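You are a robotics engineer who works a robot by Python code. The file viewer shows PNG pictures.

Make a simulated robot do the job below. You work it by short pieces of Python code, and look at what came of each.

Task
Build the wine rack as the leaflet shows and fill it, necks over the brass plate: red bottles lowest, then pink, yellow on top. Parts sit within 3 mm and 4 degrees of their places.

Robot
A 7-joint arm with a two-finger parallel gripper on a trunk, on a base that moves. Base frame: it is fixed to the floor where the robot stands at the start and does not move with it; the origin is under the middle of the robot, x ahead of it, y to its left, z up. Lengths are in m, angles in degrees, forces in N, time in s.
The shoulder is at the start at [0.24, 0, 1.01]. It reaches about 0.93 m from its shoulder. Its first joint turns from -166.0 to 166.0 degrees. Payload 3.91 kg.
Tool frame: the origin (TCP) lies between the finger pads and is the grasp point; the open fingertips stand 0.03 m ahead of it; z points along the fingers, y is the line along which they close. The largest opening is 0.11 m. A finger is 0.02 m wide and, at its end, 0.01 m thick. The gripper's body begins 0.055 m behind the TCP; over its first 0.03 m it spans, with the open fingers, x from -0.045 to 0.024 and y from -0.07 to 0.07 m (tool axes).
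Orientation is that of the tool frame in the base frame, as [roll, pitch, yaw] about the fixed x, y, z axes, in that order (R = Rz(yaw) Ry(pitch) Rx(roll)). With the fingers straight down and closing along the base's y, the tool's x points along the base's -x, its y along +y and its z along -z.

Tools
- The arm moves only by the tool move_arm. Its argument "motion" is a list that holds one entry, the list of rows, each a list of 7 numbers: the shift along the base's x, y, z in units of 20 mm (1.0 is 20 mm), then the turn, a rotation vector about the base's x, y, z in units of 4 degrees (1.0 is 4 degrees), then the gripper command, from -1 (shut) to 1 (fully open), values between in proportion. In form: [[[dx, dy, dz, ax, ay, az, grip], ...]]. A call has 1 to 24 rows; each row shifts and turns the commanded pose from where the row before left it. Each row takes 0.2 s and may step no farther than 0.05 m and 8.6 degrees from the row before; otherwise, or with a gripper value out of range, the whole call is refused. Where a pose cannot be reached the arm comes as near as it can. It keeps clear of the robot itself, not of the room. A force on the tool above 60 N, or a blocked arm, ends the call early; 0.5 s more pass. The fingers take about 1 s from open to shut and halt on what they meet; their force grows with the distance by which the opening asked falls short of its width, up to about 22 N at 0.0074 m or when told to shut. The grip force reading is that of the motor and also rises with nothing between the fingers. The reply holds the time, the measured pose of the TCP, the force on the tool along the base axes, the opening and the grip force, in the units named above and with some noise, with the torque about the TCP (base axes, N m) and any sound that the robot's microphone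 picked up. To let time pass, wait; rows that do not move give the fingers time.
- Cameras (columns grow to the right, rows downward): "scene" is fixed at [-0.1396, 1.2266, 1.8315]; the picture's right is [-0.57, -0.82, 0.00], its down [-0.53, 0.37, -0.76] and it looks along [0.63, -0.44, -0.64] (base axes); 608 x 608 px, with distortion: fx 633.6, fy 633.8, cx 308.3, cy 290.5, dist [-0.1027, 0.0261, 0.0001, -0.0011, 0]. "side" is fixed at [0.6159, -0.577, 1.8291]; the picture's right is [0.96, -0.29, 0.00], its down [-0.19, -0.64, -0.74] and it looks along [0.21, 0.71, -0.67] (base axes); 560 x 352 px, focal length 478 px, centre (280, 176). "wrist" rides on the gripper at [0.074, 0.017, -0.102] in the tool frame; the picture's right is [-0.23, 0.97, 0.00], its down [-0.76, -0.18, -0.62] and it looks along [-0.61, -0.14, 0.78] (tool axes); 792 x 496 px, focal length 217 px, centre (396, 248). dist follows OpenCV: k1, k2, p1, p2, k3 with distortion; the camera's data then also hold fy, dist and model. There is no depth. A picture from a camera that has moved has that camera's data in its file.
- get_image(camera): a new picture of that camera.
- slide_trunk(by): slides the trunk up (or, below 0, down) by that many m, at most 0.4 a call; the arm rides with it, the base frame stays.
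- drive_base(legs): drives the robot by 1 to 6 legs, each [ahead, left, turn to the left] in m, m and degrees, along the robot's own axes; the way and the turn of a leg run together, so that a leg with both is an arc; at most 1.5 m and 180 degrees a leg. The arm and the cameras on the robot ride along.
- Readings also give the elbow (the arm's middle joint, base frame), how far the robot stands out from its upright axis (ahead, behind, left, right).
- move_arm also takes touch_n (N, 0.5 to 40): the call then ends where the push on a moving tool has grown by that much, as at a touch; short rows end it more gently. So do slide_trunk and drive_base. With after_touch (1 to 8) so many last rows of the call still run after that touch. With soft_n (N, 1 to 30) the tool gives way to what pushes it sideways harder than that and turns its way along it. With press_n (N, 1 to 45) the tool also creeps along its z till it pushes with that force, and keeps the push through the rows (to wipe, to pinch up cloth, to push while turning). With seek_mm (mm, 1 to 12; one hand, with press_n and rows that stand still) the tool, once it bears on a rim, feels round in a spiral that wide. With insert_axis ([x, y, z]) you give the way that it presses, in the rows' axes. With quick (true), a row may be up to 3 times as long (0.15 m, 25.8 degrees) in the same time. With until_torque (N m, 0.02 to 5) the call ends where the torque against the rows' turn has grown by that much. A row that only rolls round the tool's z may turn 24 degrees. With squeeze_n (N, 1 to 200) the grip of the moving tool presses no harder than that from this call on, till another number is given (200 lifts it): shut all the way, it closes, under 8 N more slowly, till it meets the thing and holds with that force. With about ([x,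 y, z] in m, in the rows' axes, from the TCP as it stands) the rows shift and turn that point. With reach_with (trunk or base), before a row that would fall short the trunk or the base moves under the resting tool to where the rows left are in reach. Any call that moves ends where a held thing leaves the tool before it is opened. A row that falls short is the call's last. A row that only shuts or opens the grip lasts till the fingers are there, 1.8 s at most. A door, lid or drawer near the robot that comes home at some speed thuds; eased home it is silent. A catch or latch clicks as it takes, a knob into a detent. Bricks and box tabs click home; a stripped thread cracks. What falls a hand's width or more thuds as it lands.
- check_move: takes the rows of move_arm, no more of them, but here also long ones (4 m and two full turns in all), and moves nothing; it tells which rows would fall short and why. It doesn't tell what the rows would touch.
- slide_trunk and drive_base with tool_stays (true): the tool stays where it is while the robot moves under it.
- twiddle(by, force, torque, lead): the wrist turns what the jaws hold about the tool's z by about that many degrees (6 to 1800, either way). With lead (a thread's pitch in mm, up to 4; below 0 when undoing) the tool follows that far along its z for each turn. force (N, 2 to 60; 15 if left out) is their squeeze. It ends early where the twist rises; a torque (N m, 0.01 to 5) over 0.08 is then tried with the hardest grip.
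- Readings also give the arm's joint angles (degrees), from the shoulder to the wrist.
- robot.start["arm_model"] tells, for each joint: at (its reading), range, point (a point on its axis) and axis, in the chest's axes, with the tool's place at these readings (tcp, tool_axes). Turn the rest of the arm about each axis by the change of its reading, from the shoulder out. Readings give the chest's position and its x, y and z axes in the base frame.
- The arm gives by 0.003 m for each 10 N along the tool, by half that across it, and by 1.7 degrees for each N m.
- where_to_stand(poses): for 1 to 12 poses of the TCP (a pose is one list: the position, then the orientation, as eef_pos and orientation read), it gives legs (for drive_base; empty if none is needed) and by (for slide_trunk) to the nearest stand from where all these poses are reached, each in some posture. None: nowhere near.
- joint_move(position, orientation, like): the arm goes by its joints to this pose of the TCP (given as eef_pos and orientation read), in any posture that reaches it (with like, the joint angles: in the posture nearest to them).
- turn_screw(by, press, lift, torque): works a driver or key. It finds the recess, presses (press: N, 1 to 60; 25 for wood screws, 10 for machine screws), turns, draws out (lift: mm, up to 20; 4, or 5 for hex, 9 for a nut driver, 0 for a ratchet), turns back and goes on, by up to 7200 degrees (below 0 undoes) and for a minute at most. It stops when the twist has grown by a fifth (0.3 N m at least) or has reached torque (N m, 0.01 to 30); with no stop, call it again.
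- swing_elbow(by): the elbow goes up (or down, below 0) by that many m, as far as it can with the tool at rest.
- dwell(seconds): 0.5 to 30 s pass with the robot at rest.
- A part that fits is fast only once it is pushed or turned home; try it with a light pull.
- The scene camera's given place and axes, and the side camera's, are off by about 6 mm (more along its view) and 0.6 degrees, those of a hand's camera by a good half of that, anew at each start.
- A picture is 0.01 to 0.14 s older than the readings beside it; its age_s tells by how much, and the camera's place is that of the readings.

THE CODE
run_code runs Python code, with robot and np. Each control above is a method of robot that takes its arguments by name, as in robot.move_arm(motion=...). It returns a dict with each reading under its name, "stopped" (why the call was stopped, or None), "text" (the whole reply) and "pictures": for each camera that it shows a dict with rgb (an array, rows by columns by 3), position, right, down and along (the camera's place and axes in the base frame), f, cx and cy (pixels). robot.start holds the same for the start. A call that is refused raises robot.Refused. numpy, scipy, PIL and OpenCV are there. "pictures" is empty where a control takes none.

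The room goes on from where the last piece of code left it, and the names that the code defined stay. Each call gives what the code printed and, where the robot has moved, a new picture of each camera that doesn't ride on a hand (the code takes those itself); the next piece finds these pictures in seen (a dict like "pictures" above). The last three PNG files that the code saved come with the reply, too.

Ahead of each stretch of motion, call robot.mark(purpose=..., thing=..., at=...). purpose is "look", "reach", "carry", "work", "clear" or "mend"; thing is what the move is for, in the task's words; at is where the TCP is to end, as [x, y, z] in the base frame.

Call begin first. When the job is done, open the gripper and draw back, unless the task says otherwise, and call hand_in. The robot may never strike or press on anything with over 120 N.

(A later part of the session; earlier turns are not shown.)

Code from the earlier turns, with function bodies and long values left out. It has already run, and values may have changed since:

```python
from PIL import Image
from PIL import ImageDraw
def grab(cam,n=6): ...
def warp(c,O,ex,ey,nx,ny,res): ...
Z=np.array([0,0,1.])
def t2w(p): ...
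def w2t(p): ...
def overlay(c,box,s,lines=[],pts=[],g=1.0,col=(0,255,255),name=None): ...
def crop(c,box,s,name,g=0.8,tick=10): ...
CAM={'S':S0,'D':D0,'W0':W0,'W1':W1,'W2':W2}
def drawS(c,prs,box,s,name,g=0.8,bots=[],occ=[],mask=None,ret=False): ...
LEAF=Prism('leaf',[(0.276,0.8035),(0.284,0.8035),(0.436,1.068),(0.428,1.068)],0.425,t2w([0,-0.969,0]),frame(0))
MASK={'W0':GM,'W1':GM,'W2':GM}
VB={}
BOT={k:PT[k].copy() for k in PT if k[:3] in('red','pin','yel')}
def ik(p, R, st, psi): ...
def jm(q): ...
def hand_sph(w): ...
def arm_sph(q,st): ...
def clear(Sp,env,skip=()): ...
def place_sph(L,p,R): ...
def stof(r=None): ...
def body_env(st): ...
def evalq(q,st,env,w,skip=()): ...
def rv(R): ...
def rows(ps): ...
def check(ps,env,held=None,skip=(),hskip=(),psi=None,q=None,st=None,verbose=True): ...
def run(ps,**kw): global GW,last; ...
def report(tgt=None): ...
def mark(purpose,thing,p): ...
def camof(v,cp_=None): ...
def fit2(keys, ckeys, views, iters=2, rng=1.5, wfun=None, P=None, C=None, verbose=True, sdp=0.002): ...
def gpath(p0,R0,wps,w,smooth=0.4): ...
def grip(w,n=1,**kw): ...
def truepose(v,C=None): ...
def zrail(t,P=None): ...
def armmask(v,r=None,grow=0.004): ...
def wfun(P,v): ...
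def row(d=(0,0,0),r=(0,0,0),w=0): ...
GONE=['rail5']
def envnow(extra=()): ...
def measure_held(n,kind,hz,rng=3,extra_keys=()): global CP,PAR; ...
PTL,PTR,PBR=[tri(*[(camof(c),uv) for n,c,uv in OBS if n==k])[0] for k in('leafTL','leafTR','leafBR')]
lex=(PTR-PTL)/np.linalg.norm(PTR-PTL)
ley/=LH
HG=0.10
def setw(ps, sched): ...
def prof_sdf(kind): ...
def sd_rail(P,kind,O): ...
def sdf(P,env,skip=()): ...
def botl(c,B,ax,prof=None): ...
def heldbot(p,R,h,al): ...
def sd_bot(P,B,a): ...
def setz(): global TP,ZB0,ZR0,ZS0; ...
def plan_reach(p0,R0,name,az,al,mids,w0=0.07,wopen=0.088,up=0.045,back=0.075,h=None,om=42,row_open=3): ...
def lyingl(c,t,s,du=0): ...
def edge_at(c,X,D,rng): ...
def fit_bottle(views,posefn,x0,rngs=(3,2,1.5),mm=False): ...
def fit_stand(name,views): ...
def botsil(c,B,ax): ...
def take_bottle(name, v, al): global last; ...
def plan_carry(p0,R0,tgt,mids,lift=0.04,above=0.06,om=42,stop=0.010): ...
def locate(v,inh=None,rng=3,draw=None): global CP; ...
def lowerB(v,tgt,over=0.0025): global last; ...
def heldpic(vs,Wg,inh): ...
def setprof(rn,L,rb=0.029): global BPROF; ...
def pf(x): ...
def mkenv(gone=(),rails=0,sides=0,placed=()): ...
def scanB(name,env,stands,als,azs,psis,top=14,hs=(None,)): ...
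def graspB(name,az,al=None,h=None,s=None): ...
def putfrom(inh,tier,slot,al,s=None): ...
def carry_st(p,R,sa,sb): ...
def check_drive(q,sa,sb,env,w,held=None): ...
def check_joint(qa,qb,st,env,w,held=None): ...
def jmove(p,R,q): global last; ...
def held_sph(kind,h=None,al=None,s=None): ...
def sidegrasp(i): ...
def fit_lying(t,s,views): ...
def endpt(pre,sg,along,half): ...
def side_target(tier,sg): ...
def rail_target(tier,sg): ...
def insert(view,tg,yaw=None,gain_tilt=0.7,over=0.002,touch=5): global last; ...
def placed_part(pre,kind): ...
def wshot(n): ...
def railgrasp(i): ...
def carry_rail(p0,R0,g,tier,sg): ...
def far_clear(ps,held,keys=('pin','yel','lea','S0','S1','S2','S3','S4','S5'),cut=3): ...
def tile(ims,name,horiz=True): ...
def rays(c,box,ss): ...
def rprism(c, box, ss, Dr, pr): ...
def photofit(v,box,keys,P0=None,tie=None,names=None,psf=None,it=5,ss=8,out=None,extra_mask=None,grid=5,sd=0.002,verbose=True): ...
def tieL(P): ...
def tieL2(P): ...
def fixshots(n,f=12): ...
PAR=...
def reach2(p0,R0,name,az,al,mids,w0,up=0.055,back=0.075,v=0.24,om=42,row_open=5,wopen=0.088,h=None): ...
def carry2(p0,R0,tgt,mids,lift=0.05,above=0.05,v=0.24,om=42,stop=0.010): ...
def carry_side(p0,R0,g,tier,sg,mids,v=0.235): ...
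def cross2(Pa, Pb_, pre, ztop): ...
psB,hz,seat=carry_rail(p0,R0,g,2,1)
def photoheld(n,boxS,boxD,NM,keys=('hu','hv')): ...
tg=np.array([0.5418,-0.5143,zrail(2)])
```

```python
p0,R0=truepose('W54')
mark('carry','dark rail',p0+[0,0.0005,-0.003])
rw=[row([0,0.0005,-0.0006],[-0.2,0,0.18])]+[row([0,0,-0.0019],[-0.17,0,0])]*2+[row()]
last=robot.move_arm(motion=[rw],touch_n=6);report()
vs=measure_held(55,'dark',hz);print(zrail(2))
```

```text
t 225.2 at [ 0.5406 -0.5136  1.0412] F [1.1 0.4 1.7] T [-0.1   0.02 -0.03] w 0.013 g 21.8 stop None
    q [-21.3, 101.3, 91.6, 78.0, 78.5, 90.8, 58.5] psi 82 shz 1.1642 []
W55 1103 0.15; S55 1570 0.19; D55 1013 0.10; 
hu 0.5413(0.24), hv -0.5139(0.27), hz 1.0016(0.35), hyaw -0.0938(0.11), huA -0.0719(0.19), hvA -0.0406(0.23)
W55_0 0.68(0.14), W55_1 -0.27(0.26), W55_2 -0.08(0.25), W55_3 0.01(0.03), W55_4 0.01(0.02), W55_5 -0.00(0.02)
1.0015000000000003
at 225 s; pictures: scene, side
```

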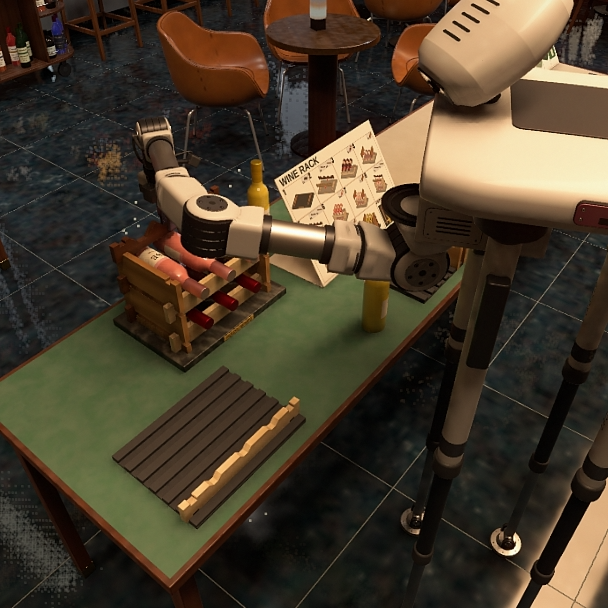

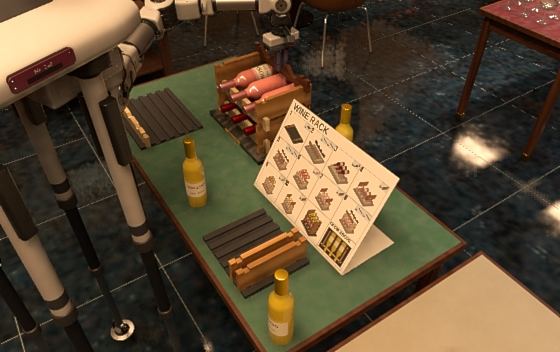

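```python
placed_part('R4','dark');PAR['R4z']=zrail(2);NR=5
p0,R0=truepose('W55');env=envnow()
g,Rg=railgrasp(0);print(g)
wps=[(p0+[0,0,0.052],R0,0.13),(np.array([0.38,-0.43,1.10]),Rg,0.23),(np.array([0.20,-0.30,1.01]),Rg,0.23),(g+[0.010,-0.004,0.075],Rg,0.2),(g+[0,0,0.04],Rg,0.14),(g,Rg,0.08)]
psA=gpath(p0,R0,wps,0.023);r,qs=check(psA,env,skip=['rail0','R4'])
e={k:v for k,v in env.items() if k in('leaf','yelA','S2','R3','B10','B11','B1-1')};r2=check(psA[4:],e,verbose=False,q=qs[8])[0];print(r2)
stn=stof()
for psi in(60,70,80,90,100,110):
    for q in ik(g,Rg,stn,psi):
        if q[1]>0 and q[5]>0: print(psi,q.round(),evalq(q,stn,env,0.023,['rail0']))
print(robot.check_move(motion=[rows(psA)])['text'])
```

```text
[ 0.0733 -0.2476  0.8505]
22 rows {'arm': (0.1133, 'R4', 0.0), 'hand': (0.0488, 'R4', 0.0), 'fing': (0.0074, 'trayL', 22.0), 'self': (0.0281, 'legs', 18.0), 'joint': (16.5, 4.0, 16.0), 'ok': True, 'step': np.float64(8.6)} end [-107.   90.  109.  128.  102.   75.   93.] psi 82
{'arm': (0.1621, 'yelA', 0.0), 'hand': (0.0919, 'S2', 6.5), 'fing': (0.0309, 'S2', 5.0), 'self': (0.0281, 'legs', 14.0), 'joint': (np.float64(16.5), 4, 12.0), 'ok': True, 'step': np.float64(8.6)}
60 [-99. 108. 119. 128.  93.  56.  90.] ((0.1152, 'rail0'), (0.0526, 'rail0'), (0.0074, 'trayL'), (0.0365, 'torso'))
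70 [-103.  100.  114.  128.   97.   65.   91.] ((0.1152, 'rail0'), (0.0526, 'rail0'), (0.0074, 'trayL'), (0.0342, 'legs'))
80 [-107.   91.  109.  128.  101.   74.   93.] ((0.1152, 'rail0'), (0.0526, 'rail0'), (0.0074, 'trayL'), (0.0306, 'legs'))
90 [-109.   83.  105.  128.  105.   83.   95.] ((0.1152, 'rail0'), (0.0526, 'rail0'), (0.0074, 'trayL'), (0.0241, 'legs'))
100 [-111.   74.  101.  128.  109.   91.   98.] ((0.1152, 'rail0'), (0.0526, 'rail0'), (0.0074, 'trayL'), (0.0126, 'legs'))
110 [-113.   65.   97.  128.  114.  100.  101.] ((0.1143, 'rail0'), (0.0526, 'rail0'), (0.0074, 'trayL'), (-0.004, 'legs'))
every row is in reach
at 225 s; pictures: scene, side
```

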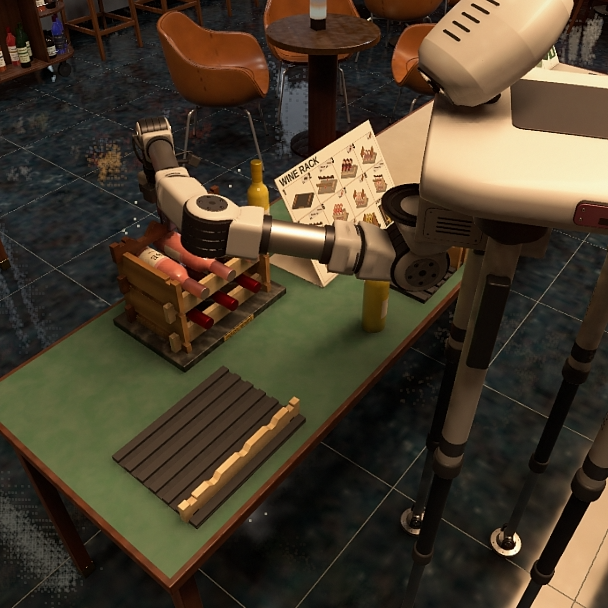

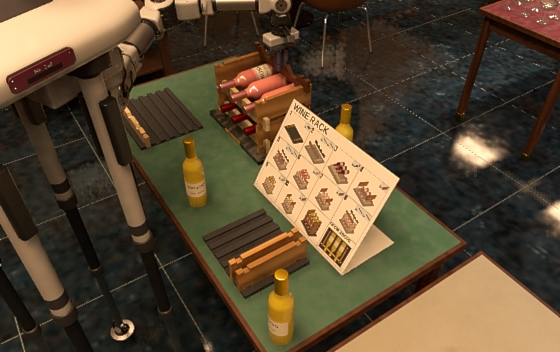

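```python
mark('clear','dark rail',p0)
last=robot.move_arm(motion=[grip(0.023)]);report()
mark('reach','light rail',g)
run(psA)
p0,R0=wshot(56);print(p0,g,np.degrees(rv(R0@Rg.T)))
drawS(camof('W56'),wfun(PAR,'W56'),(0,0,792,400),2,'c.png',g=0.7,bots=VB['W56'],occ=[LEAF],mask=MASK['W56'])
vs=fixshots(56)
P_,C_=fit2(['S2u','S2v','S2yaw','S3u','S3v','S3yaw','R4u','R4v','R4z','R4yaw','R4uA'],{},vs,iters=4,rng=2,wfun=wfun,sdp=0.002)
NM=['S2','S3','S0','S1','R2','R3','R4']
Pq=photofit('S56',(100,222,188,318),['S2u','S2v','S2yaw'],P0=P_,names=NM,extra_mask=MASK['S56'],it=3,ss=6)
Pq=photofit('S56',(196,175,276,262),['S3u','S3v','S3yaw'],P0=Pq,names=NM,extra_mask=MASK['S56'],it=3,ss=6)
Pq2=photofit('D56',(206,34,322,135),['S2u','S2v','S3u','S3v'],P0=Pq,names=NM,extra_mask=MASK['D56'],it=3,ss=6)
for s in('S2','S3'): cross2(Pq,Pq2,s,1.01)
```

```text
t 226.0 at [ 0.5413 -0.5143  1.0393] F [-0.6 -0.9  0. ] T [ 0.01 -0.   -0.03] w 0.0233 g 0.0 stop None
    q [-21.3, 101.3, 91.6, 78.1, 78.6, 90.7, 58.0] psi 82 shz 1.1641 []
t 230.7 at [ 0.074  -0.2472  0.8484] err mm [ 0.6  0.4 -2.1] deg [0.09 0.31 0.08] F [-0.3  0.6 -0.2] T [ 0.01 -0.    0.01] w 0.0233 g 0.0 stop None
    q [-108.3, 85.8, 106.8, 127.8, 103.8, 79.7, 93.7] psi 86 shz 1.1642 []
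W56 575 0.26; 
W56_0 -0.46(0.06), W56_1 0.10(0.08), W56_2 0.07(0.13), W56_3 -0.00(0.04), W56_4 0.01(0.03), W56_5 0.01(0.03)
[ 0.0735 -0.2471  0.8485] [ 0.0733 -0.2476  0.8505] [0.0862 0.3142 0.0903]
S56 1379 0.17; D56 1032 0.10; 
S2u 0.4640(0.42), S2v -0.3792(0.23), S2yaw 0.0208(0.19), S3u 0.4641(0.42), S3v -0.6494(0.25), S3yaw 0.0535(0.22), R4u 0.5413(0.62), R4v -0.5141(0.54), R4z 1.0016(0.53), R4yaw 0.0169(0.23), R4uA 0.0038(0.19)
S56 S2u 0.4637(0.10), S2v -0.3790(0.04), S2yaw -0.0599(0.04) psf [0.37 0.51 1.2 ] rms 1.4
S56 S3u 0.4640(0.11), S3v -0.6494(0.05), S3yaw -0.1229(0.05) psf [0.35 0.55 1.2 ] rms 1.9
D56 S2u 0.4636(0.23), S2v -0.3791(0.17), S3u 0.4638(0.17), S3v -0.6500(0.13) psf [0.53 0.71 1.2 ] rms 2.4
S2 dz -0.0 [ 0.4638 -0.3791  1.01  ] [ 0.4636 -0.3791  1.01  ]
S3 dz -0.3 [ 0.4643 -0.6497  1.0097] [ 0.464  -0.6497  1.0097]
at 231 s; pictures: scene, side, c.png
```

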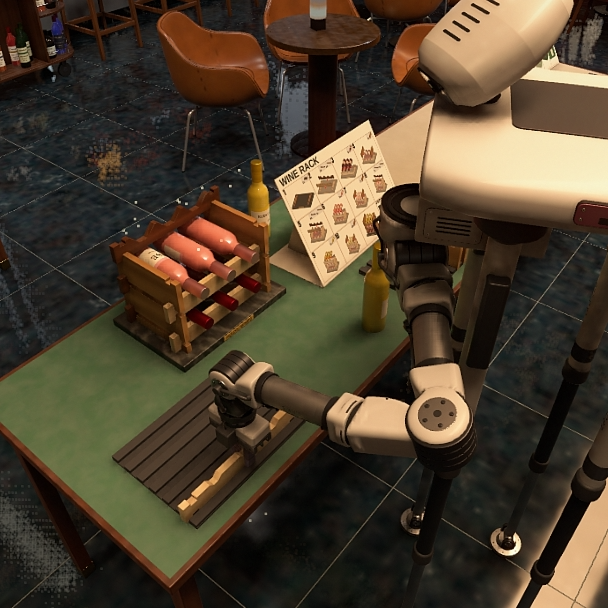

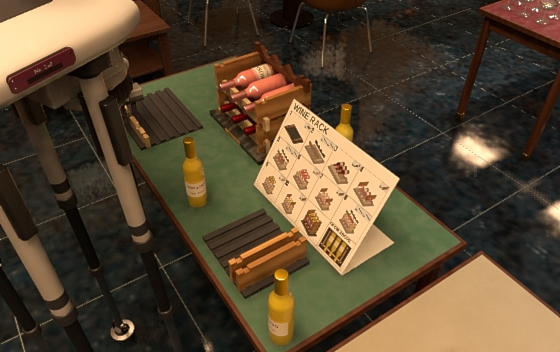

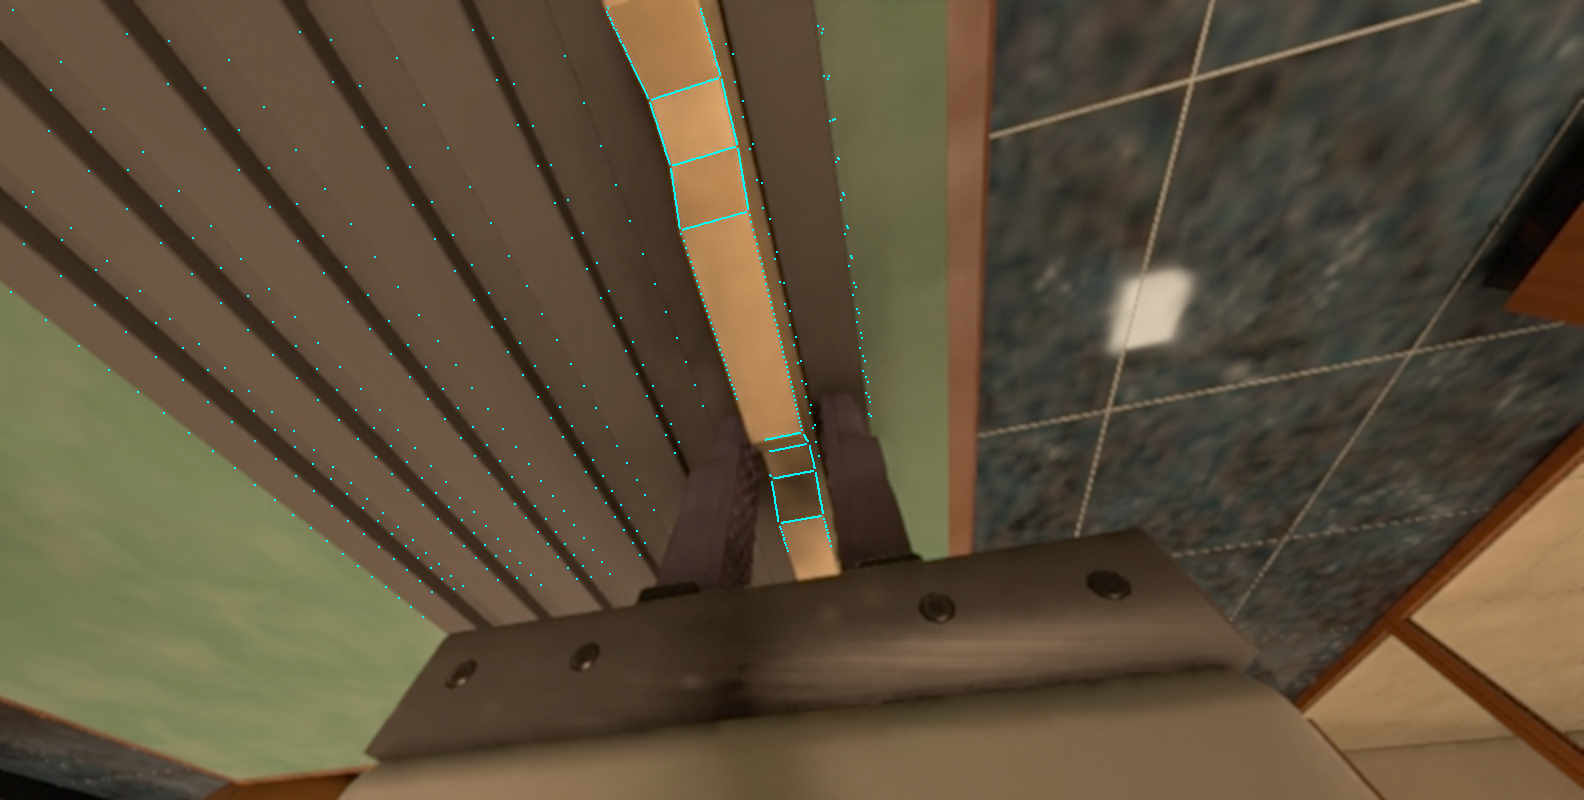

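```python
PAR.update(S2u=0.4638,S2v=-0.3791,S2yaw=-0.03,S3u=0.4641,S3v=-0.6496,S3yaw=-0.04,R4u=0.5413,R4v=-0.5141,R4yaw=0.0)
psB,hz,seat=carry_rail(p0,R0,g,2,-1);print(hz,seat);HR=held_sph('rail',hz);GONE.append('rail0')
r=check(psB,envnow(),held=HR,hskip=['trayL','table'])[0];fc=far_clear(psB,HR,keys=('yel','lea','S2','S3','B10','B11','B1-','R3'))
assert r['ok'] and fc>0.02 and len(psB)<=25
mark('reach','light rail',p0)
last=robot.move_arm(motion=[grip(0)]);report()
mark('carry','light rail',seat)
run(psB)
vs=measure_held(57,'light',hz)
tg,yaw=rail_target(2,-1)
drawS(camof('S57'),wfun(PAR,'S57'),(90,150,290,350),5,'a.png',g=0.7,bots=VB['S57'],occ=[LEAF],mask=MASK['S57'])
drawS(camof('W57'),wfun(PAR,'W57'),(0,0,792,340),2,'b.png',g=0.7,bots=VB['W57'],occ=[LEAF],mask=MASK['W57'])
```

```text
0.04378743923633732 [ 0.386  -0.5136  1.0453]
18 rows {'arm': (0.162, 'yelA', 0.0), 'hand': (0.0887, 'trayL', 0.0), 'fing': (0.0054, 'trayL', 0.0), 'self': (0.0271, 'legs', 2.0), 'joint': (13.1, 2.0, 14.0), 'held': (0.0035, 'S2', 18.0), 'heldself': (0.17, '', 9.0), 'ok': True, 'step': np.float64(6.6)} end [-43. 109.  86. 113.  71.  86.  46.] psi 76
far (0.0294, 'S3', 15.0) (0.1365, 'S2', 12.0) (0.0645, 'S2', 12.0)
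t 231.5 at [ 0.0739 -0.2472  0.8484] F [-0.1  0.4 -0.2] T [-0.04  0.02  0.02] w 0.0138 g 22.2 stop None
    q [-108.3, 85.8, 106.8, 127.8, 103.8, 79.7, 93.7] psi 86 shz 1.1642 []
t 235.4 at [ 0.386  -0.5142  1.0643] err mm [-0.  -0.6 -0. ] deg [-0.02 -0.33  0.22] F [ 0.2  0.5 -0.8] T [0.   0.01 0.01] w 0.0138 g 22.4 stop None
    q [-43.1, 106.9, 85.6, 113.4, 73.0, 87.0, 44.4] psi 78 shz 1.1684 []
W57 1170 0.20; S57 1414 0.20; D57 1019 0.10; 
hu 0.3861(0.14), hv -0.5145(0.12), hz 1.0206(0.20), hyaw 0.1958(0.06), huA 0.0198(0.11), hvA -0.3377(0.14)
W57_0 -0.34(0.12), W57_1 0.17(0.13), W57_2 0.33(0.08), W57_3 0.02(0.03), W57_4 -0.01(0.03), W57_5 -0.04(0.02)
target [ 0.3863 -0.5142] 0.08964066674478373 nominal [ 0.3861 -0.514   1.0015]
at 235 s; pictures: scene, side, a.png, b.png
```

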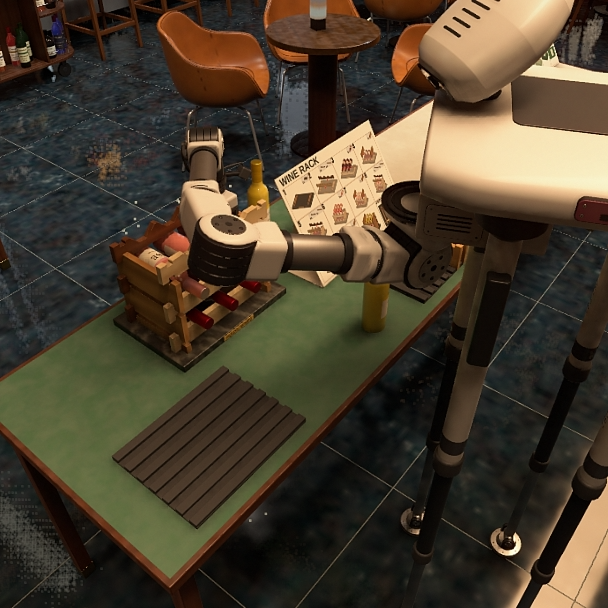

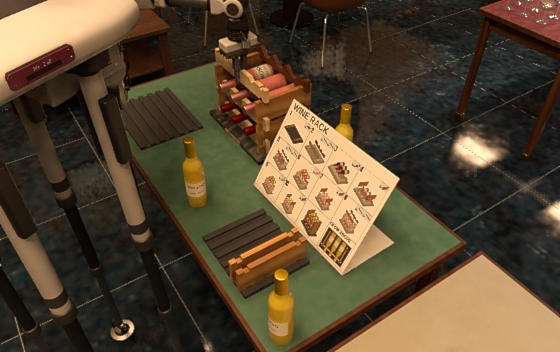

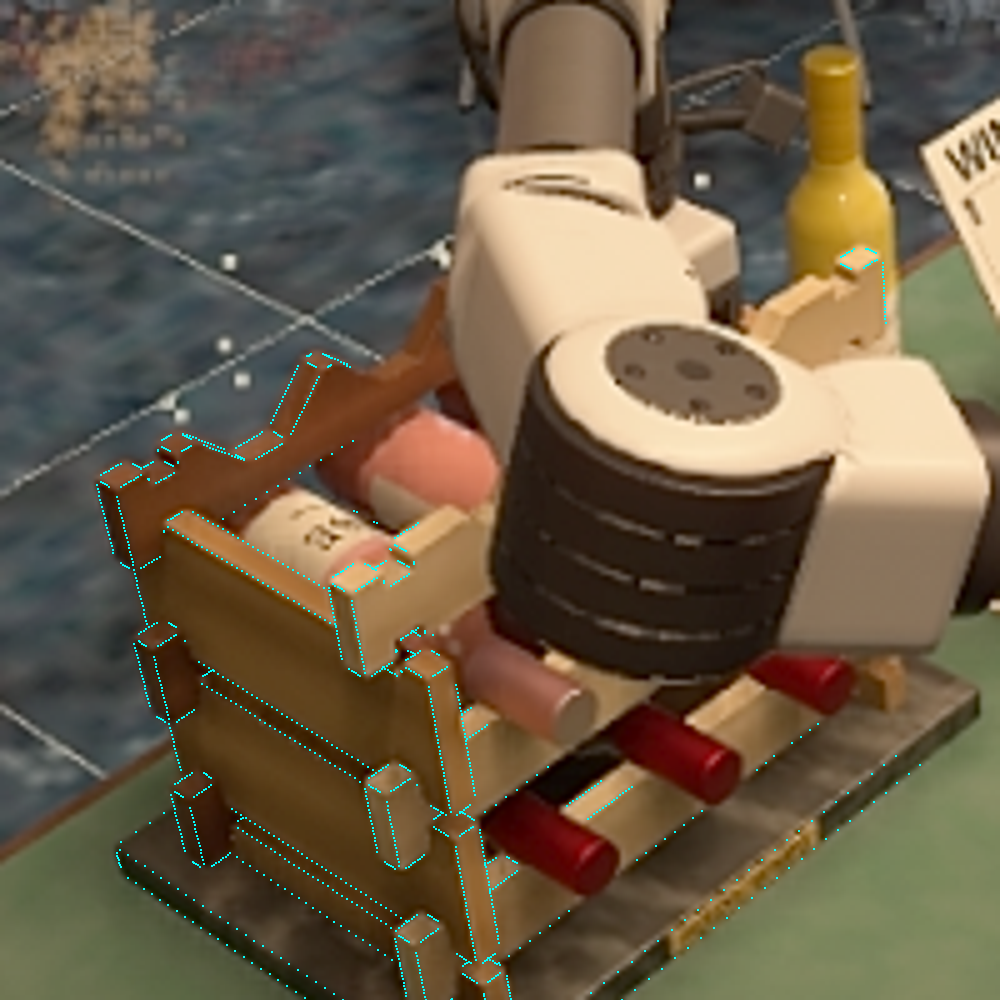

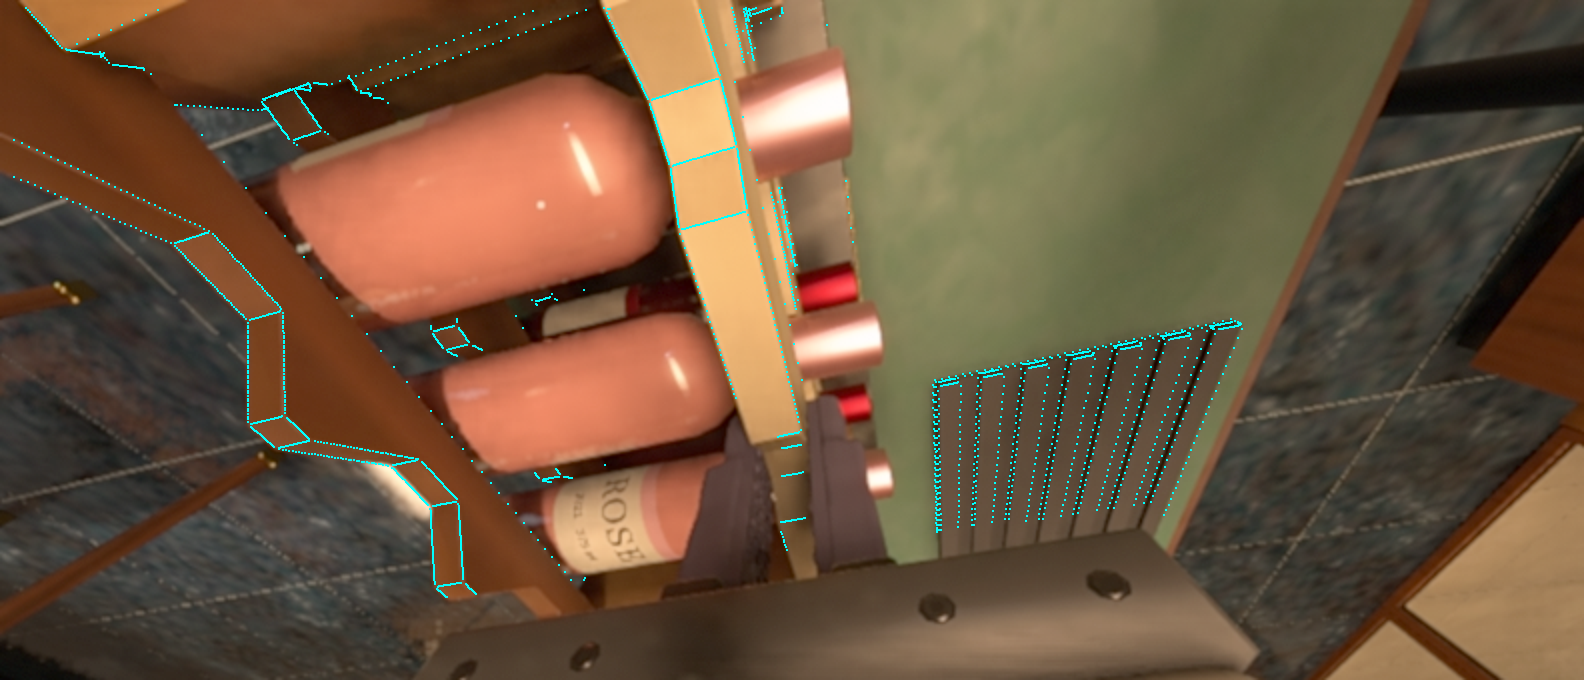

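```python
tg=np.array([0.3864,-0.5142,zrail(2)])
mark('carry','light rail',tg+[0,0,hz])
insert('W57',tg,0.07)
vs=measure_held(58,'light',hz);print(zrail(2))
```

```text
shift [  0.4692   0.2656 -19.0805] turn [-0.0138  0.2364 -0.1258]
t 237.9 at [ 0.3868 -0.5132  1.0458] err mm [0.6 0.5 0.3] deg [0.05 0.12 0.02] F [-0.1 -0.7  3.4] T [-0.    0.02  0.  ] w 0.0138 g 21.3 stop None
    q [-42.7, 105.6, 87.8, 113.7, 74.8, 85.8, 44.4] psi 78 shz 1.1686 []
W58 1161 0.16; S58 1373 0.20; D58 997 0.10; 
hu 0.3866(0.14), hv -0.5137(0.12), hz 1.0014(0.20), hyaw -0.0289(0.06), huA 0.0470(0.11), hvA -0.0386(0.14)
W58_0 -0.42(0.12), W58_1 -0.04(0.13), W58_2 -0.48(0.09), W58_3 0.02(0.03), W58_4 -0.01(0.03), W58_5 -0.05(0.03)
1.0015000000000003
at 238 s; pictures: scene, side
```

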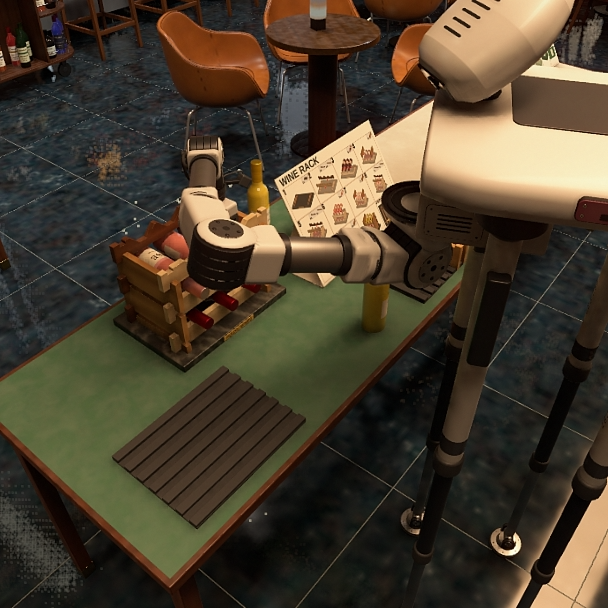

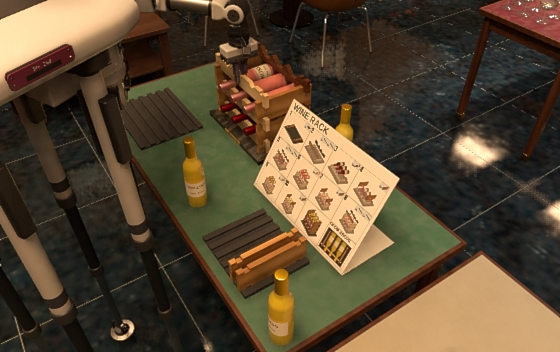

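```python
placed_part('R5','light');PAR['R5z']=zrail(2);NR=6;env=envnow();stn=stof()
def scan2(name,env,st,al,azs,psis,q6pos=True,minc=0.015):
    for az in azs:
        p,R=graspB(name,az,al);Hs=place_sph(hand_sph(0.088)[0],p,R);hc=clear(Hs,env,[name]);o=[]
        if hc[0]<0.012: continue
        for psi in psis:
            for q in ik(p,R,st,psi):
                if q[1]>0 and (q[5]>0 or not q6pos) and jm(q)>2:
                    A,_,_=arm_sph(q,st);c=clear(A,env);b=clear(np.r_[A[5:],Hs],body_env(st))
                    if c[0]>minc and b[0]>0.01: o.append('psi%d %d %s self%d %s'%(psi,c[0]*1000,c[1],b[0]*1000,q.round().astype(int).tolist()))
        if o: print(name,al,az,hc,'\n    '.join(['']+o))
SS,Z0=1,0.012
scan2('yelA',env,stn,35,range(-180,180,15),(45,60,75,90,105))
scan2('yelB',env,stn,35,range(-150,-29,15),(60,75,90,105))
```

```text
yelA 35 -180 (0.0792, 'leaf') 
    psi45 45 S3 self139 [4, 115, 134, 127, 24, 60, 131]
    psi60 42 S3 self139 [-5, 104, 124, 127, 36, 67, 118]
    psi75 38 S3 self139 [-12, 93, 116, 127, 47, 76, 108]
    psi90 37 S3 self139 [-17, 80, 110, 127, 55, 87, 99]
    psi105 41 S3 self139 [-21, 68, 104, 127, 61, 98, 92]
yelA 35 -165 (0.0776, 'S3') 
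    psi45 35 S3 self152 [-4, 115, 134, 130, 20, 53, 129]
    psi60 33 S3 self152 [-13, 105, 125, 130, 35, 59, 114]
    psi75 32 S3 self152 [-20, 93, 117, 130, 46, 68, 103]
    psi90 32 S3 self152 [-26, 81, 111, 130, 55, 78, 94]
    psi105 32 S3 self152 [-30, 68, 106, 130, 62, 90, 86]
yelA 35 -150 (0.0829, 'table') 
    psi45 51 B1-1 self147 [-12, 116, 135, 135, 16, 44, 127]
    psi60 47 B1-1 self147 [-22, 105, 126, 135, 34, 50, 110]
    psi75 45 B1-1 self147 [-29, 93, 119, 135, 47, 59, 97]
    psi90 45 B1-1 self147 [-35, 81, 113, 135, 57, 70, 87]
    psi105 45 B1-1 self147 [-40, 68, 109, 135, 65, 82, 80]
yelA 35 -135 (0.0829, 'table') 
    psi45 78 B1-1 self135 [-20, 116, 136, 140, 12, 34, 126]
    psi60 71 B1-1 self135 [-30, 105, 127, 140, 34, 40, 105]
    psi75 67 B1-1 self135 [-38, 93, 121, 140, 50, 49, 90]
    psi90 65 B1-1 self135 [-44, 81, 116, 140, 61, 61, 80]
    psi105 64 B1-1 self135 [-50, 68, 112, 140, 69, 74, 74]
yelA 35 60 (0.0829, 'table') 
    psi45 92 yelA self46 [56, 116, 135, 137, 71, 88, 153]
    psi60 75 yelA self47 [46, 105, 126, 137, 76, 101, 149]
yelA 35 75 (0.0829, 'table') 
    psi45 93 yelA self75 [50, 115, 134, 132, 63, 87, 152]
    psi60 80 yelA self75 [41, 105, 125, 132, 69, 99, 146]
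    psi75 56 R5 self75 [34, 93, 118, 132, 74, 112, 142]
yelA 35 90 (0.0829, 'table') 
    psi45 95 yelA self97 [45, 115, 134, 128, 56, 85, 150]
    psi60 86 yelA self97 [36, 104, 124, 128, 63, 97, 143]
    psi75 52 R5 self97 [29, 93, 117, 128, 68, 109, 137]
yelA 35 105 (0.0829, 'table') 
    psi45 98 yelA self108 [39, 115, 134, 125, 50, 83, 147]
    psi60 91 yelA self108 [30, 104, 124, 125, 57, 94, 139]
    psi75 51 R5 self108 [23, 93, 116, 125, 62, 105, 133]
yelA 35 120 (0.0829, 'table') 
    psi45 102 yelA self113 [32, 114, 133, 123, 44, 81, 144]
    psi60 83 R5 self113 [24, 104, 123, 123, 51, 90, 135]
    psi75 47 R5 self113 [17, 93, 115, 123, 58, 101, 128]
    psi90 22 R5 self113 [12, 80, 108, 123, 63, 113, 121]
yelA 35 135 (0.0829, 'table') 
    psi45 84 leaf self114 [26, 114, 133, 122, 38, 77, 141]
    psi60 74 R5 self114 [17, 104, 123, 122, 47, 86, 131]
    psi75 45 R5 self114 [11, 92, 115, 122, 54, 96, 123]
    psi90 20 R5 self114 [6, 80, 108, 122, 60, 107, 116]
yelA 35 150 (0.0829, 'table') 
    psi45 60 leaf self119 [19, 114, 133, 123, 33, 73, 138]
    psi60 59 leaf self119 [10, 104, 123, 123, 43, 81, 127]
    psi75 45 R5 self119 [4, 92, 115, 123, 51, 90, 118]
    psi90 25 R5 self119 [-1, 80, 108, 123, 57, 101, 110]
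    psi105 20 B10 self119 [-5, 68, 102, 123, 62, 112, 103]
yelA 35 165 (0.0801, 'leaf') 
    psi45 45 leaf self128 [11, 115, 133, 124, 28, 67, 134]
    psi60 43 leaf self128 [3, 104, 124, 124, 39, 74, 123]
    psi75 43 leaf self128 [-4, 93, 116, 124, 48, 84, 113]
    psi90 37 R5 self128 [-9, 80, 109, 124, 55, 94, 105]
    psi105 35 B10 self128 [-13, 68, 103, 124, 61, 105, 98]
yelB 35 -150 (0.0787, 'side5') 
    psi60 91 side5 self151 [60, 95, 122, 68, 5, 46, 96]
    psi75 83 yelA self181 [56, 87, 110, 68, 25, 48, 85]
    psi90 52 yelA self196 [54, 79, 97, 68, 44, 53, 76]
    psi105 19 yelA self189 [54, 71, 85, 68, 60, 59, 69]
yelB 35 -135 (0.0697, 'side5') 
    psi60 81 side5 self157 [55, 98, 122, 81, 5, 25, 87]
    psi75 83 side5 self191 [51, 89, 110, 81, 35, 29, 67]
    psi90 64 yelA self216 [48, 79, 99, 81, 57, 36, 54]
    psi105 32 yelA self209 [48, 70, 88, 81, 73, 45, 48]
yelB 35 -120 (0.0598, 'side5') 
    psi60 82 side5 self158 [53, 100, 122, 92, 23, 6, 60]
    psi75 91 side5 self196 [48, 90, 111, 92, 74, 15, 19]
    psi90 69 R5 self225 [45, 80, 101, 92, 89, 25, 15]
    psi105 41 yelA self219 [44, 69, 91, 92, 98, 36, 16]
yelB 35 -105 (0.0554, 'side5') 
    psi60 80 side4 self153 [54, 101, 122, 99, 160, 15, -87]
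    psi75 83 side4 self193 [49, 91, 112, 99, 138, 21, -54]
    psi90 68 R5 self226 [45, 80, 102, 99, 131, 29, -35]
    psi105 41 yelA self220 [44, 68, 93, 99, 129, 38, -21]
yelB 35 -90 (0.0554, 'side5') 
    psi60 80 side4 self142 [57, 101, 122, 103, 161, 33, -99]
    psi75 80 side4 self184 [52, 91, 112, 103, 155, 37, -80]
    psi90 66 yelA self217 [48, 80, 103, 103, 152, 43, -64]
    psi105 32 yelA self211 [46, 68, 94, 103, 151, 48, -50]
yelB 35 -75 (0.0554, 'side5') 
    psi60 82 side4 self127 [62, 102, 122, 104, 155, 50, -107]
    psi75 82 side4 self170 [57, 91, 112, 104, 156, 54, -93]
    psi90 56 yelA self200 [53, 80, 103, 104, 158, 59, -80]
    psi105 17 yelA self195 [51, 68, 95, 104, 162, 63, -68]
yelB 35 -60 (0.0617, 'side5') 
    psi60 95 side5 self110 [69, 101, 122, 101, 148, 64, -114]
    psi75 92 yelA self154 [63, 91, 112, 101, 153, 70, -103]
    psi90 47 yelA self177 [60, 80, 103, 101, 159, 74, -92]
yelB 35 -45 (0.0727, 'side5') 
    psi60 106 yelB self96 [75, 100, 122, 95, 139, 76, -120]
    psi75 90 yelA self139 [70, 90, 111, 95, 147, 82, -111]
    psi90 43 yelA self151 [67, 80, 102, 95, 156, 87, -101]
yelB 35 -30 (0.0797, 'side5') 
    psi60 106 yelB self88 [82, 98, 122, 86, 130, 85, -124]
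    psi75 91 yelA self118 [78, 89, 111, 86, 140, 92, -117]
    psi90 46 yelA self125 [75, 79, 100, 86, 152, 98, -109]
at 238 s; pictures: none, as the robot has not moved
```

```python
p0,R0=truepose('W58');HB=held_sph('bot',HG,35)
for az in(-130,-138,-146):
    g,Rg=graspB('yelA',az,35)
    psA=reach2(p0,R0,'yelA',az,35,[([0.28,-0.57,1.10],0.4),([0.19,-0.655,1.02],0.85)],0.023,up=0.045,back=0.065,v=0.22,row_open=4)
    print(az,g);r,qs=check(psA,env,skip=['R5'])
    print([evalq(q,stn,{k:v for k,v in env.items() if k!='yelA'},0.088)[1:3] for q in qs[8::6]])
    INH2=(Rg.T@(np.r_[BOT['yelA'][:2],PAR['zt']]-g),Rg.T@Z);TG2=putfrom(INH2,2,0,35)
    psB=carry2(g,Rg,TG2,[([0.17,-0.68,1.07],0.2),([0.33,-0.57,1.165],0.65)],lift=0.05,above=0.05,v=0.23)
    r=check(psB,envnow(['yelA']),held=HB,hskip=['table','R4','R5'],q=qs[-1])
    e={k:v for k,v in env.items() if k in('R4','R5','leaf')};print(check(psB[:-4],e,held=HB,q=qs[-1],verbose=False)[0]['held'])
```

```text
-130 [ 0.1078 -0.7197  0.9076]
16 rows {'arm': (0.0651, 'R5', 11.5), 'hand': (0.0149, 'yelA', 16.0), 'fing': (0.0145, 'yelA', 14.5), 'self': (0.1318, 'legs', 16.0), 'joint': (5.4, 4.0, 16.0), 'ok': True, 'step': np.float64(6.8)} end [-55.  66. 113. 142.  72.  74.  70.] psi 108
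[((0.0893, 'R5'), (0.027, 'R5')), ((0.0835, 'R5'), (0.0688, 'R5')), ((0.0918, 'S3'), (0.1004, 'S3')), ((0.0935, 'B1-1'), (0.1105, 'table')), ((0.1049, 'table'), (0.0829, 'table'))]
19 rows {'arm': (0.0753, 'B1-1', 0.0), 'hand': (0.0557, 'R5', 19.0), 'fing': (0.0425, 'R4', 19.0), 'self': (0.1473, 'legs', 0.0), 'joint': (2.0, 4.0, 3.0), 'held': (0.0399, 'B10', 19.0), 'heldself': (0.108, '', 13.0), 'ok': True, 'step': np.float64(9.9)} end [-44.  85.  76. 120. 114.  82. 131.] psi 102
(0.0163, 'R5', 10.5)
-138 [ 0.1088 -0.7207  0.9076]
17 rows {'arm': (0.0463, 'R5', 12.5), 'hand': (0.0149, 'yelA', 17.0), 'fing': (0.0145, 'yelA', 15.5), 'self': (0.1375, 'legs', 17.0), 'joint': (8.3, 4.0, 17.0), 'ok': True, 'step': np.float64(6.0)} end [-48.  69. 112. 139.  67.  74.  76.] psi 104
[((0.09, 'R5'), (0.0291, 'R5')), ((0.083, 'R5'), (0.061, 'R5')), ((0.0866, 'R5'), (0.0931, 'S3')), ((0.0782, 'B1-1'), (0.1279, 'table')), ((0.0938, 'B1-1'), (0.0864, 'table'))]
19 rows {'arm': (0.0588, 'B1-1', 0.0), 'hand': (0.0557, 'R5', 19.0), 'fing': (0.0425, 'R4', 19.0), 'self': (0.1481, 'legs', 0.0), 'joint': (4.8, 4.0, 3.5), 'held': (0.0399, 'B10', 19.0), 'heldself': (0.109, '', 12.5), 'ok': True, 'step': np.float64(9.2)} end [-44.  87.  77. 120. 113.  80. 130.] psi 99
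(0.0164, 'R5', 10.5)
-146 [ 0.1097 -0.7218  0.9076]
17 rows {'arm': (0.0288, 'R5', 13.0), 'hand': (0.0149, 'yelA', 17.0), 'fing': (0.0145, 'yelA', 15.5), 'self': (0.1438, 'legs', 17.0), 'joint': (11.0, 4.0, 17.0), 'ok': True, 'step': np.float64(5.4)} end [-42.  70. 110. 136.  64.  77.  80.] psi 102
[((0.0897, 'R5'), (0.0279, 'R5')), ((0.0819, 'R5'), (0.062, 'R5')), ((0.0835, 'R5'), (0.0921, 'S3')), ((0.0621, 'S3'), (0.1308, 'table')), ((0.085, 'B1-1'), (0.0866, 'table'))]
18 rows {'arm': (0.0478, 'B1-1', 0.0), 'hand': (0.0557, 'R5', 18.0), 'fing': (0.0425, 'R4', 18.0), 'self': (0.1493, 'legs', 0.0), 'joint': (7.4, 4.0, 3.5), 'held': (0.0399, 'B10', 18.0), 'heldself': (0.108, '', 11.0), 'ok': True, 'step': np.float64(9.7)} end [-44.  88.  78. 120. 112.  79. 129.] psi 98
(0.0173, 'R5', 10.0)
at 238 s; pictures: none, as the robot has not moved
```

```python
az=-137;g,Rg=graspB('yelA',az,35)
psA=reach2(p0,R0,'yelA',az,35,[([0.275,-0.57,1.105],0.4),([0.185,-0.658,1.02],0.85)],0.023,up=0.05,back=0.062,v=0.22,row_open=4)
r,qs=check(psA,env,skip=['R5']);assert r['ok'] and r['arm'][0]>0.04 and r['fing'][0]>0.012
mark('clear','light rail',p0)
last=robot.move_arm(motion=[grip(0.023)]);report()
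mark('reach','yellow bottle',g)
run(psA)
p0,R0=wshot(59);vs=fixshots(59,10)
x=fit_stand('yelA',['W59']+vs);fit_stand('yelC',vs);fit_stand('yelB',vs)
print(p0-g,np.degrees(rv(R0@Rg.T)))
overlay(camof('W59'),(0,0,792,496),1.6,botl(camof('W59'),t2w([x[0],x[1],PAR['zt']]),Z),g=0.7,name='a.png')
INH2=(R0.T@(np.r_[x,PAR['zt']]-p0),R0.T@Z);TG2=putfrom(INH2,2,0,35)
mids=[([0.17,-0.68,1.09],0.2),([0.32,-0.575,1.19],0.62)]
psB=carry2(p0,R0,TG2,mids,lift=0.05,above=0.055,v=0.23)
r=check(psB,envnow(['yelA']),held=HB,hskip=['table','R4','R5'])[0]
e={k:v for k,v in env.items() if k in('R4','R5','leaf')};r2=check(psB[:-4],e,held=HB,verbose=False)[0];print(r2['held'])
```

```text
16 rows {'arm': (0.05, 'R5', 12.0), 'hand': (0.0149, 'yelA', 16.0), 'fing': (0.0145, 'yelA', 14.5), 'self': (0.1368, 'legs', 16.0), 'joint': (7.9, 4.0, 16.0), 'ok': True, 'step': np.float64(6.7)} end [-48.  70. 112. 139.  67.  73.  75.] psi 103
t 239.8 at [ 0.3867 -0.5127  1.0501] F [ 0.  -0.2 -0.1] T [-0.02 -0.01  0.  ] w 0.0228 g 0.2 stop None
    q [-42.7, 105.9, 87.3, 113.6, 74.3, 86.1, 44.5] psi 78 shz 1.1685 []
t 243.4 at [ 0.1099 -0.7207  0.907 ] err mm [ 1.2 -0.1 -0.6] deg [-0.03 -0.17  0.03] F [0.5 0.2 0.5] T [ 0.01 -0.   -0.02] w 0.088 g 0.0 stop None
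    q [-48.4, 67.5, 109.3, 139.9, 67.2, 75.7, 72.8] psi 106 shz 1.1564 []
W59 742 0.19; 
W59_0 -1.25(0.28), W59_1 -1.01(0.26), W59_2 0.35(0.28), W59_3 -0.01(0.03), W59_4 -0.00(0.03), W59_5 -0.03(0.03)
yelA [ 0.1009 -0.7277] moved [-0.6 -0.4] sd [0.09 0.22] [('W59', 38), ('D59', 36)]
yelC [ 0.5622 -0.8369] moved [-1.2  2.3] sd [0.16 0.18] [('S59', 84), ('D59', 56)]
yelB [ 0.0681 -1.2352] moved [-0.4 -0.5] sd [0.16 0.2 ] [('D59', 90)]
[-0.     -0.0011 -0.0002] [-0.0388 -0.1706  0.0024]
19 rows {'arm': (0.0598, 'B1-1', 0.0), 'hand': (0.0554, 'R5', 19.0), 'fing': (0.042, 'R4', 19.0), 'self': (0.1474, 'legs', 0.5), 'joint': (3.8, 4.0, 3.0), 'held': (0.0397, 'B10', 19.0), 'heldself': (0.102, '', 13.0), 'ok': True, 'step': np.float64(9.9)} end [-43.  84.  74. 120. 114.  84. 131.] psi 103
(0.0404, 'R4', 15.0)
at 243 s; pictures: scene, side, a.png
```

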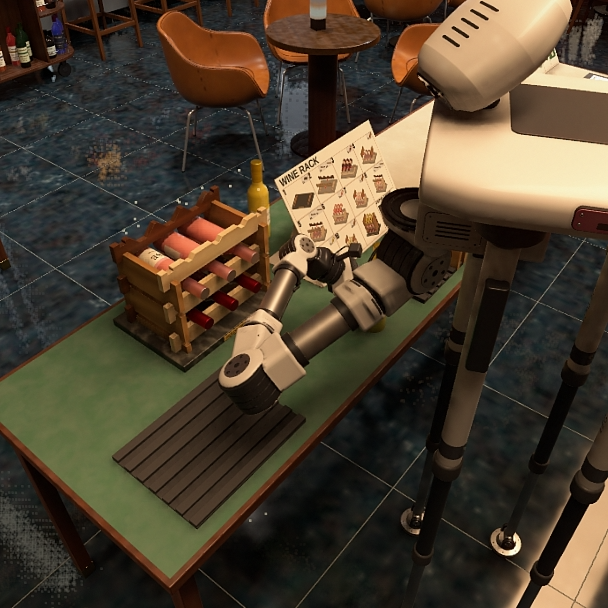

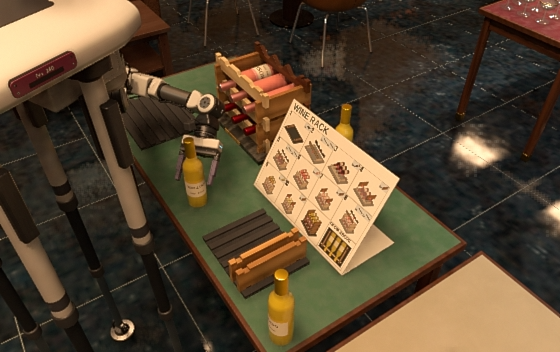

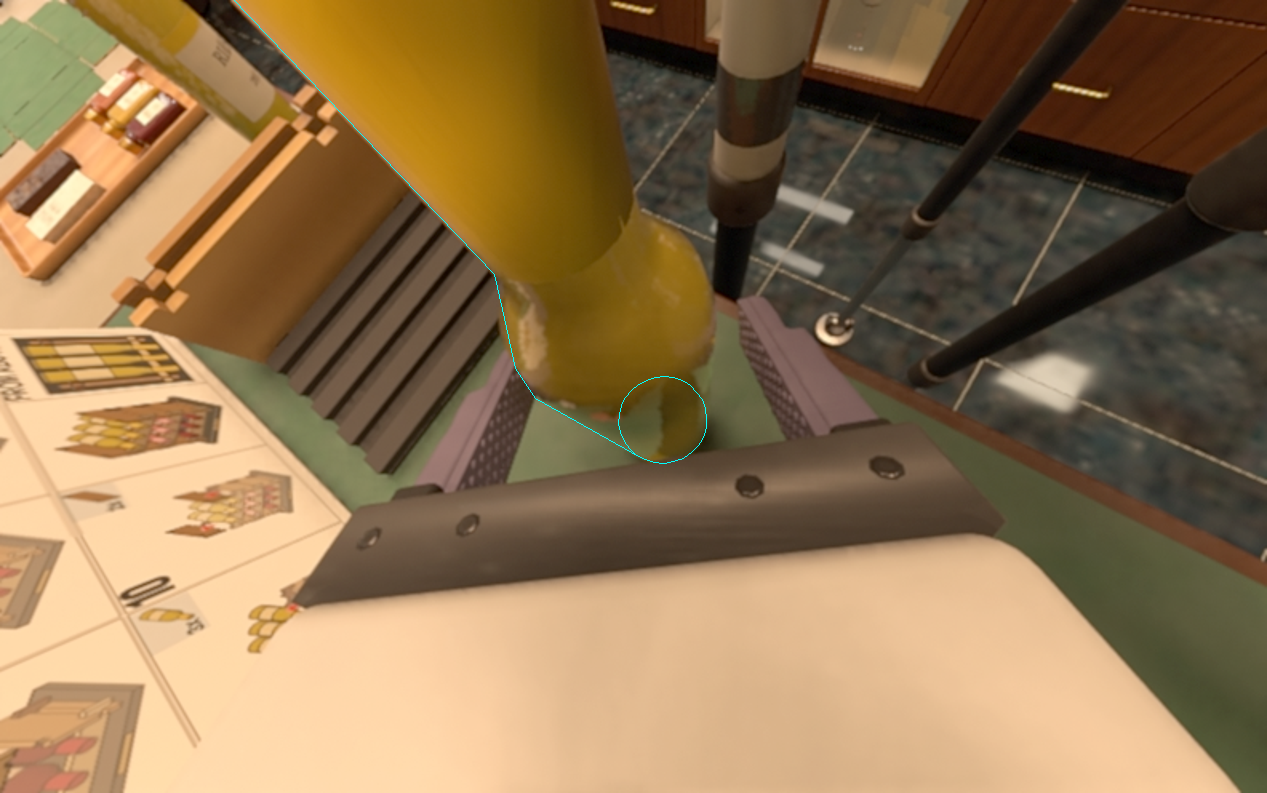

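```python
c=dict(camof('W59'));c['rgb']=grab('wrist',16)['rgb']
im=warp(c,PTL+lex*0.305+ley*0.21,lex,ley,1150,1000,0.0001)
im=im if isinstance(im,Image.Image) else Image.fromarray(im)
d=ImageDraw.Draw(im)
for y in range(0,1000,50): d.line([(0,y),(12,y)],fill=(0,0,255));d.text((14,y-5),str(y),fill=(0,0,255))
im.save('a.png')
crop(c,(0,195,140,260),11,'b.png',g=1.0)
```

```text
at 243 s; pictures: a.png, b.png
```

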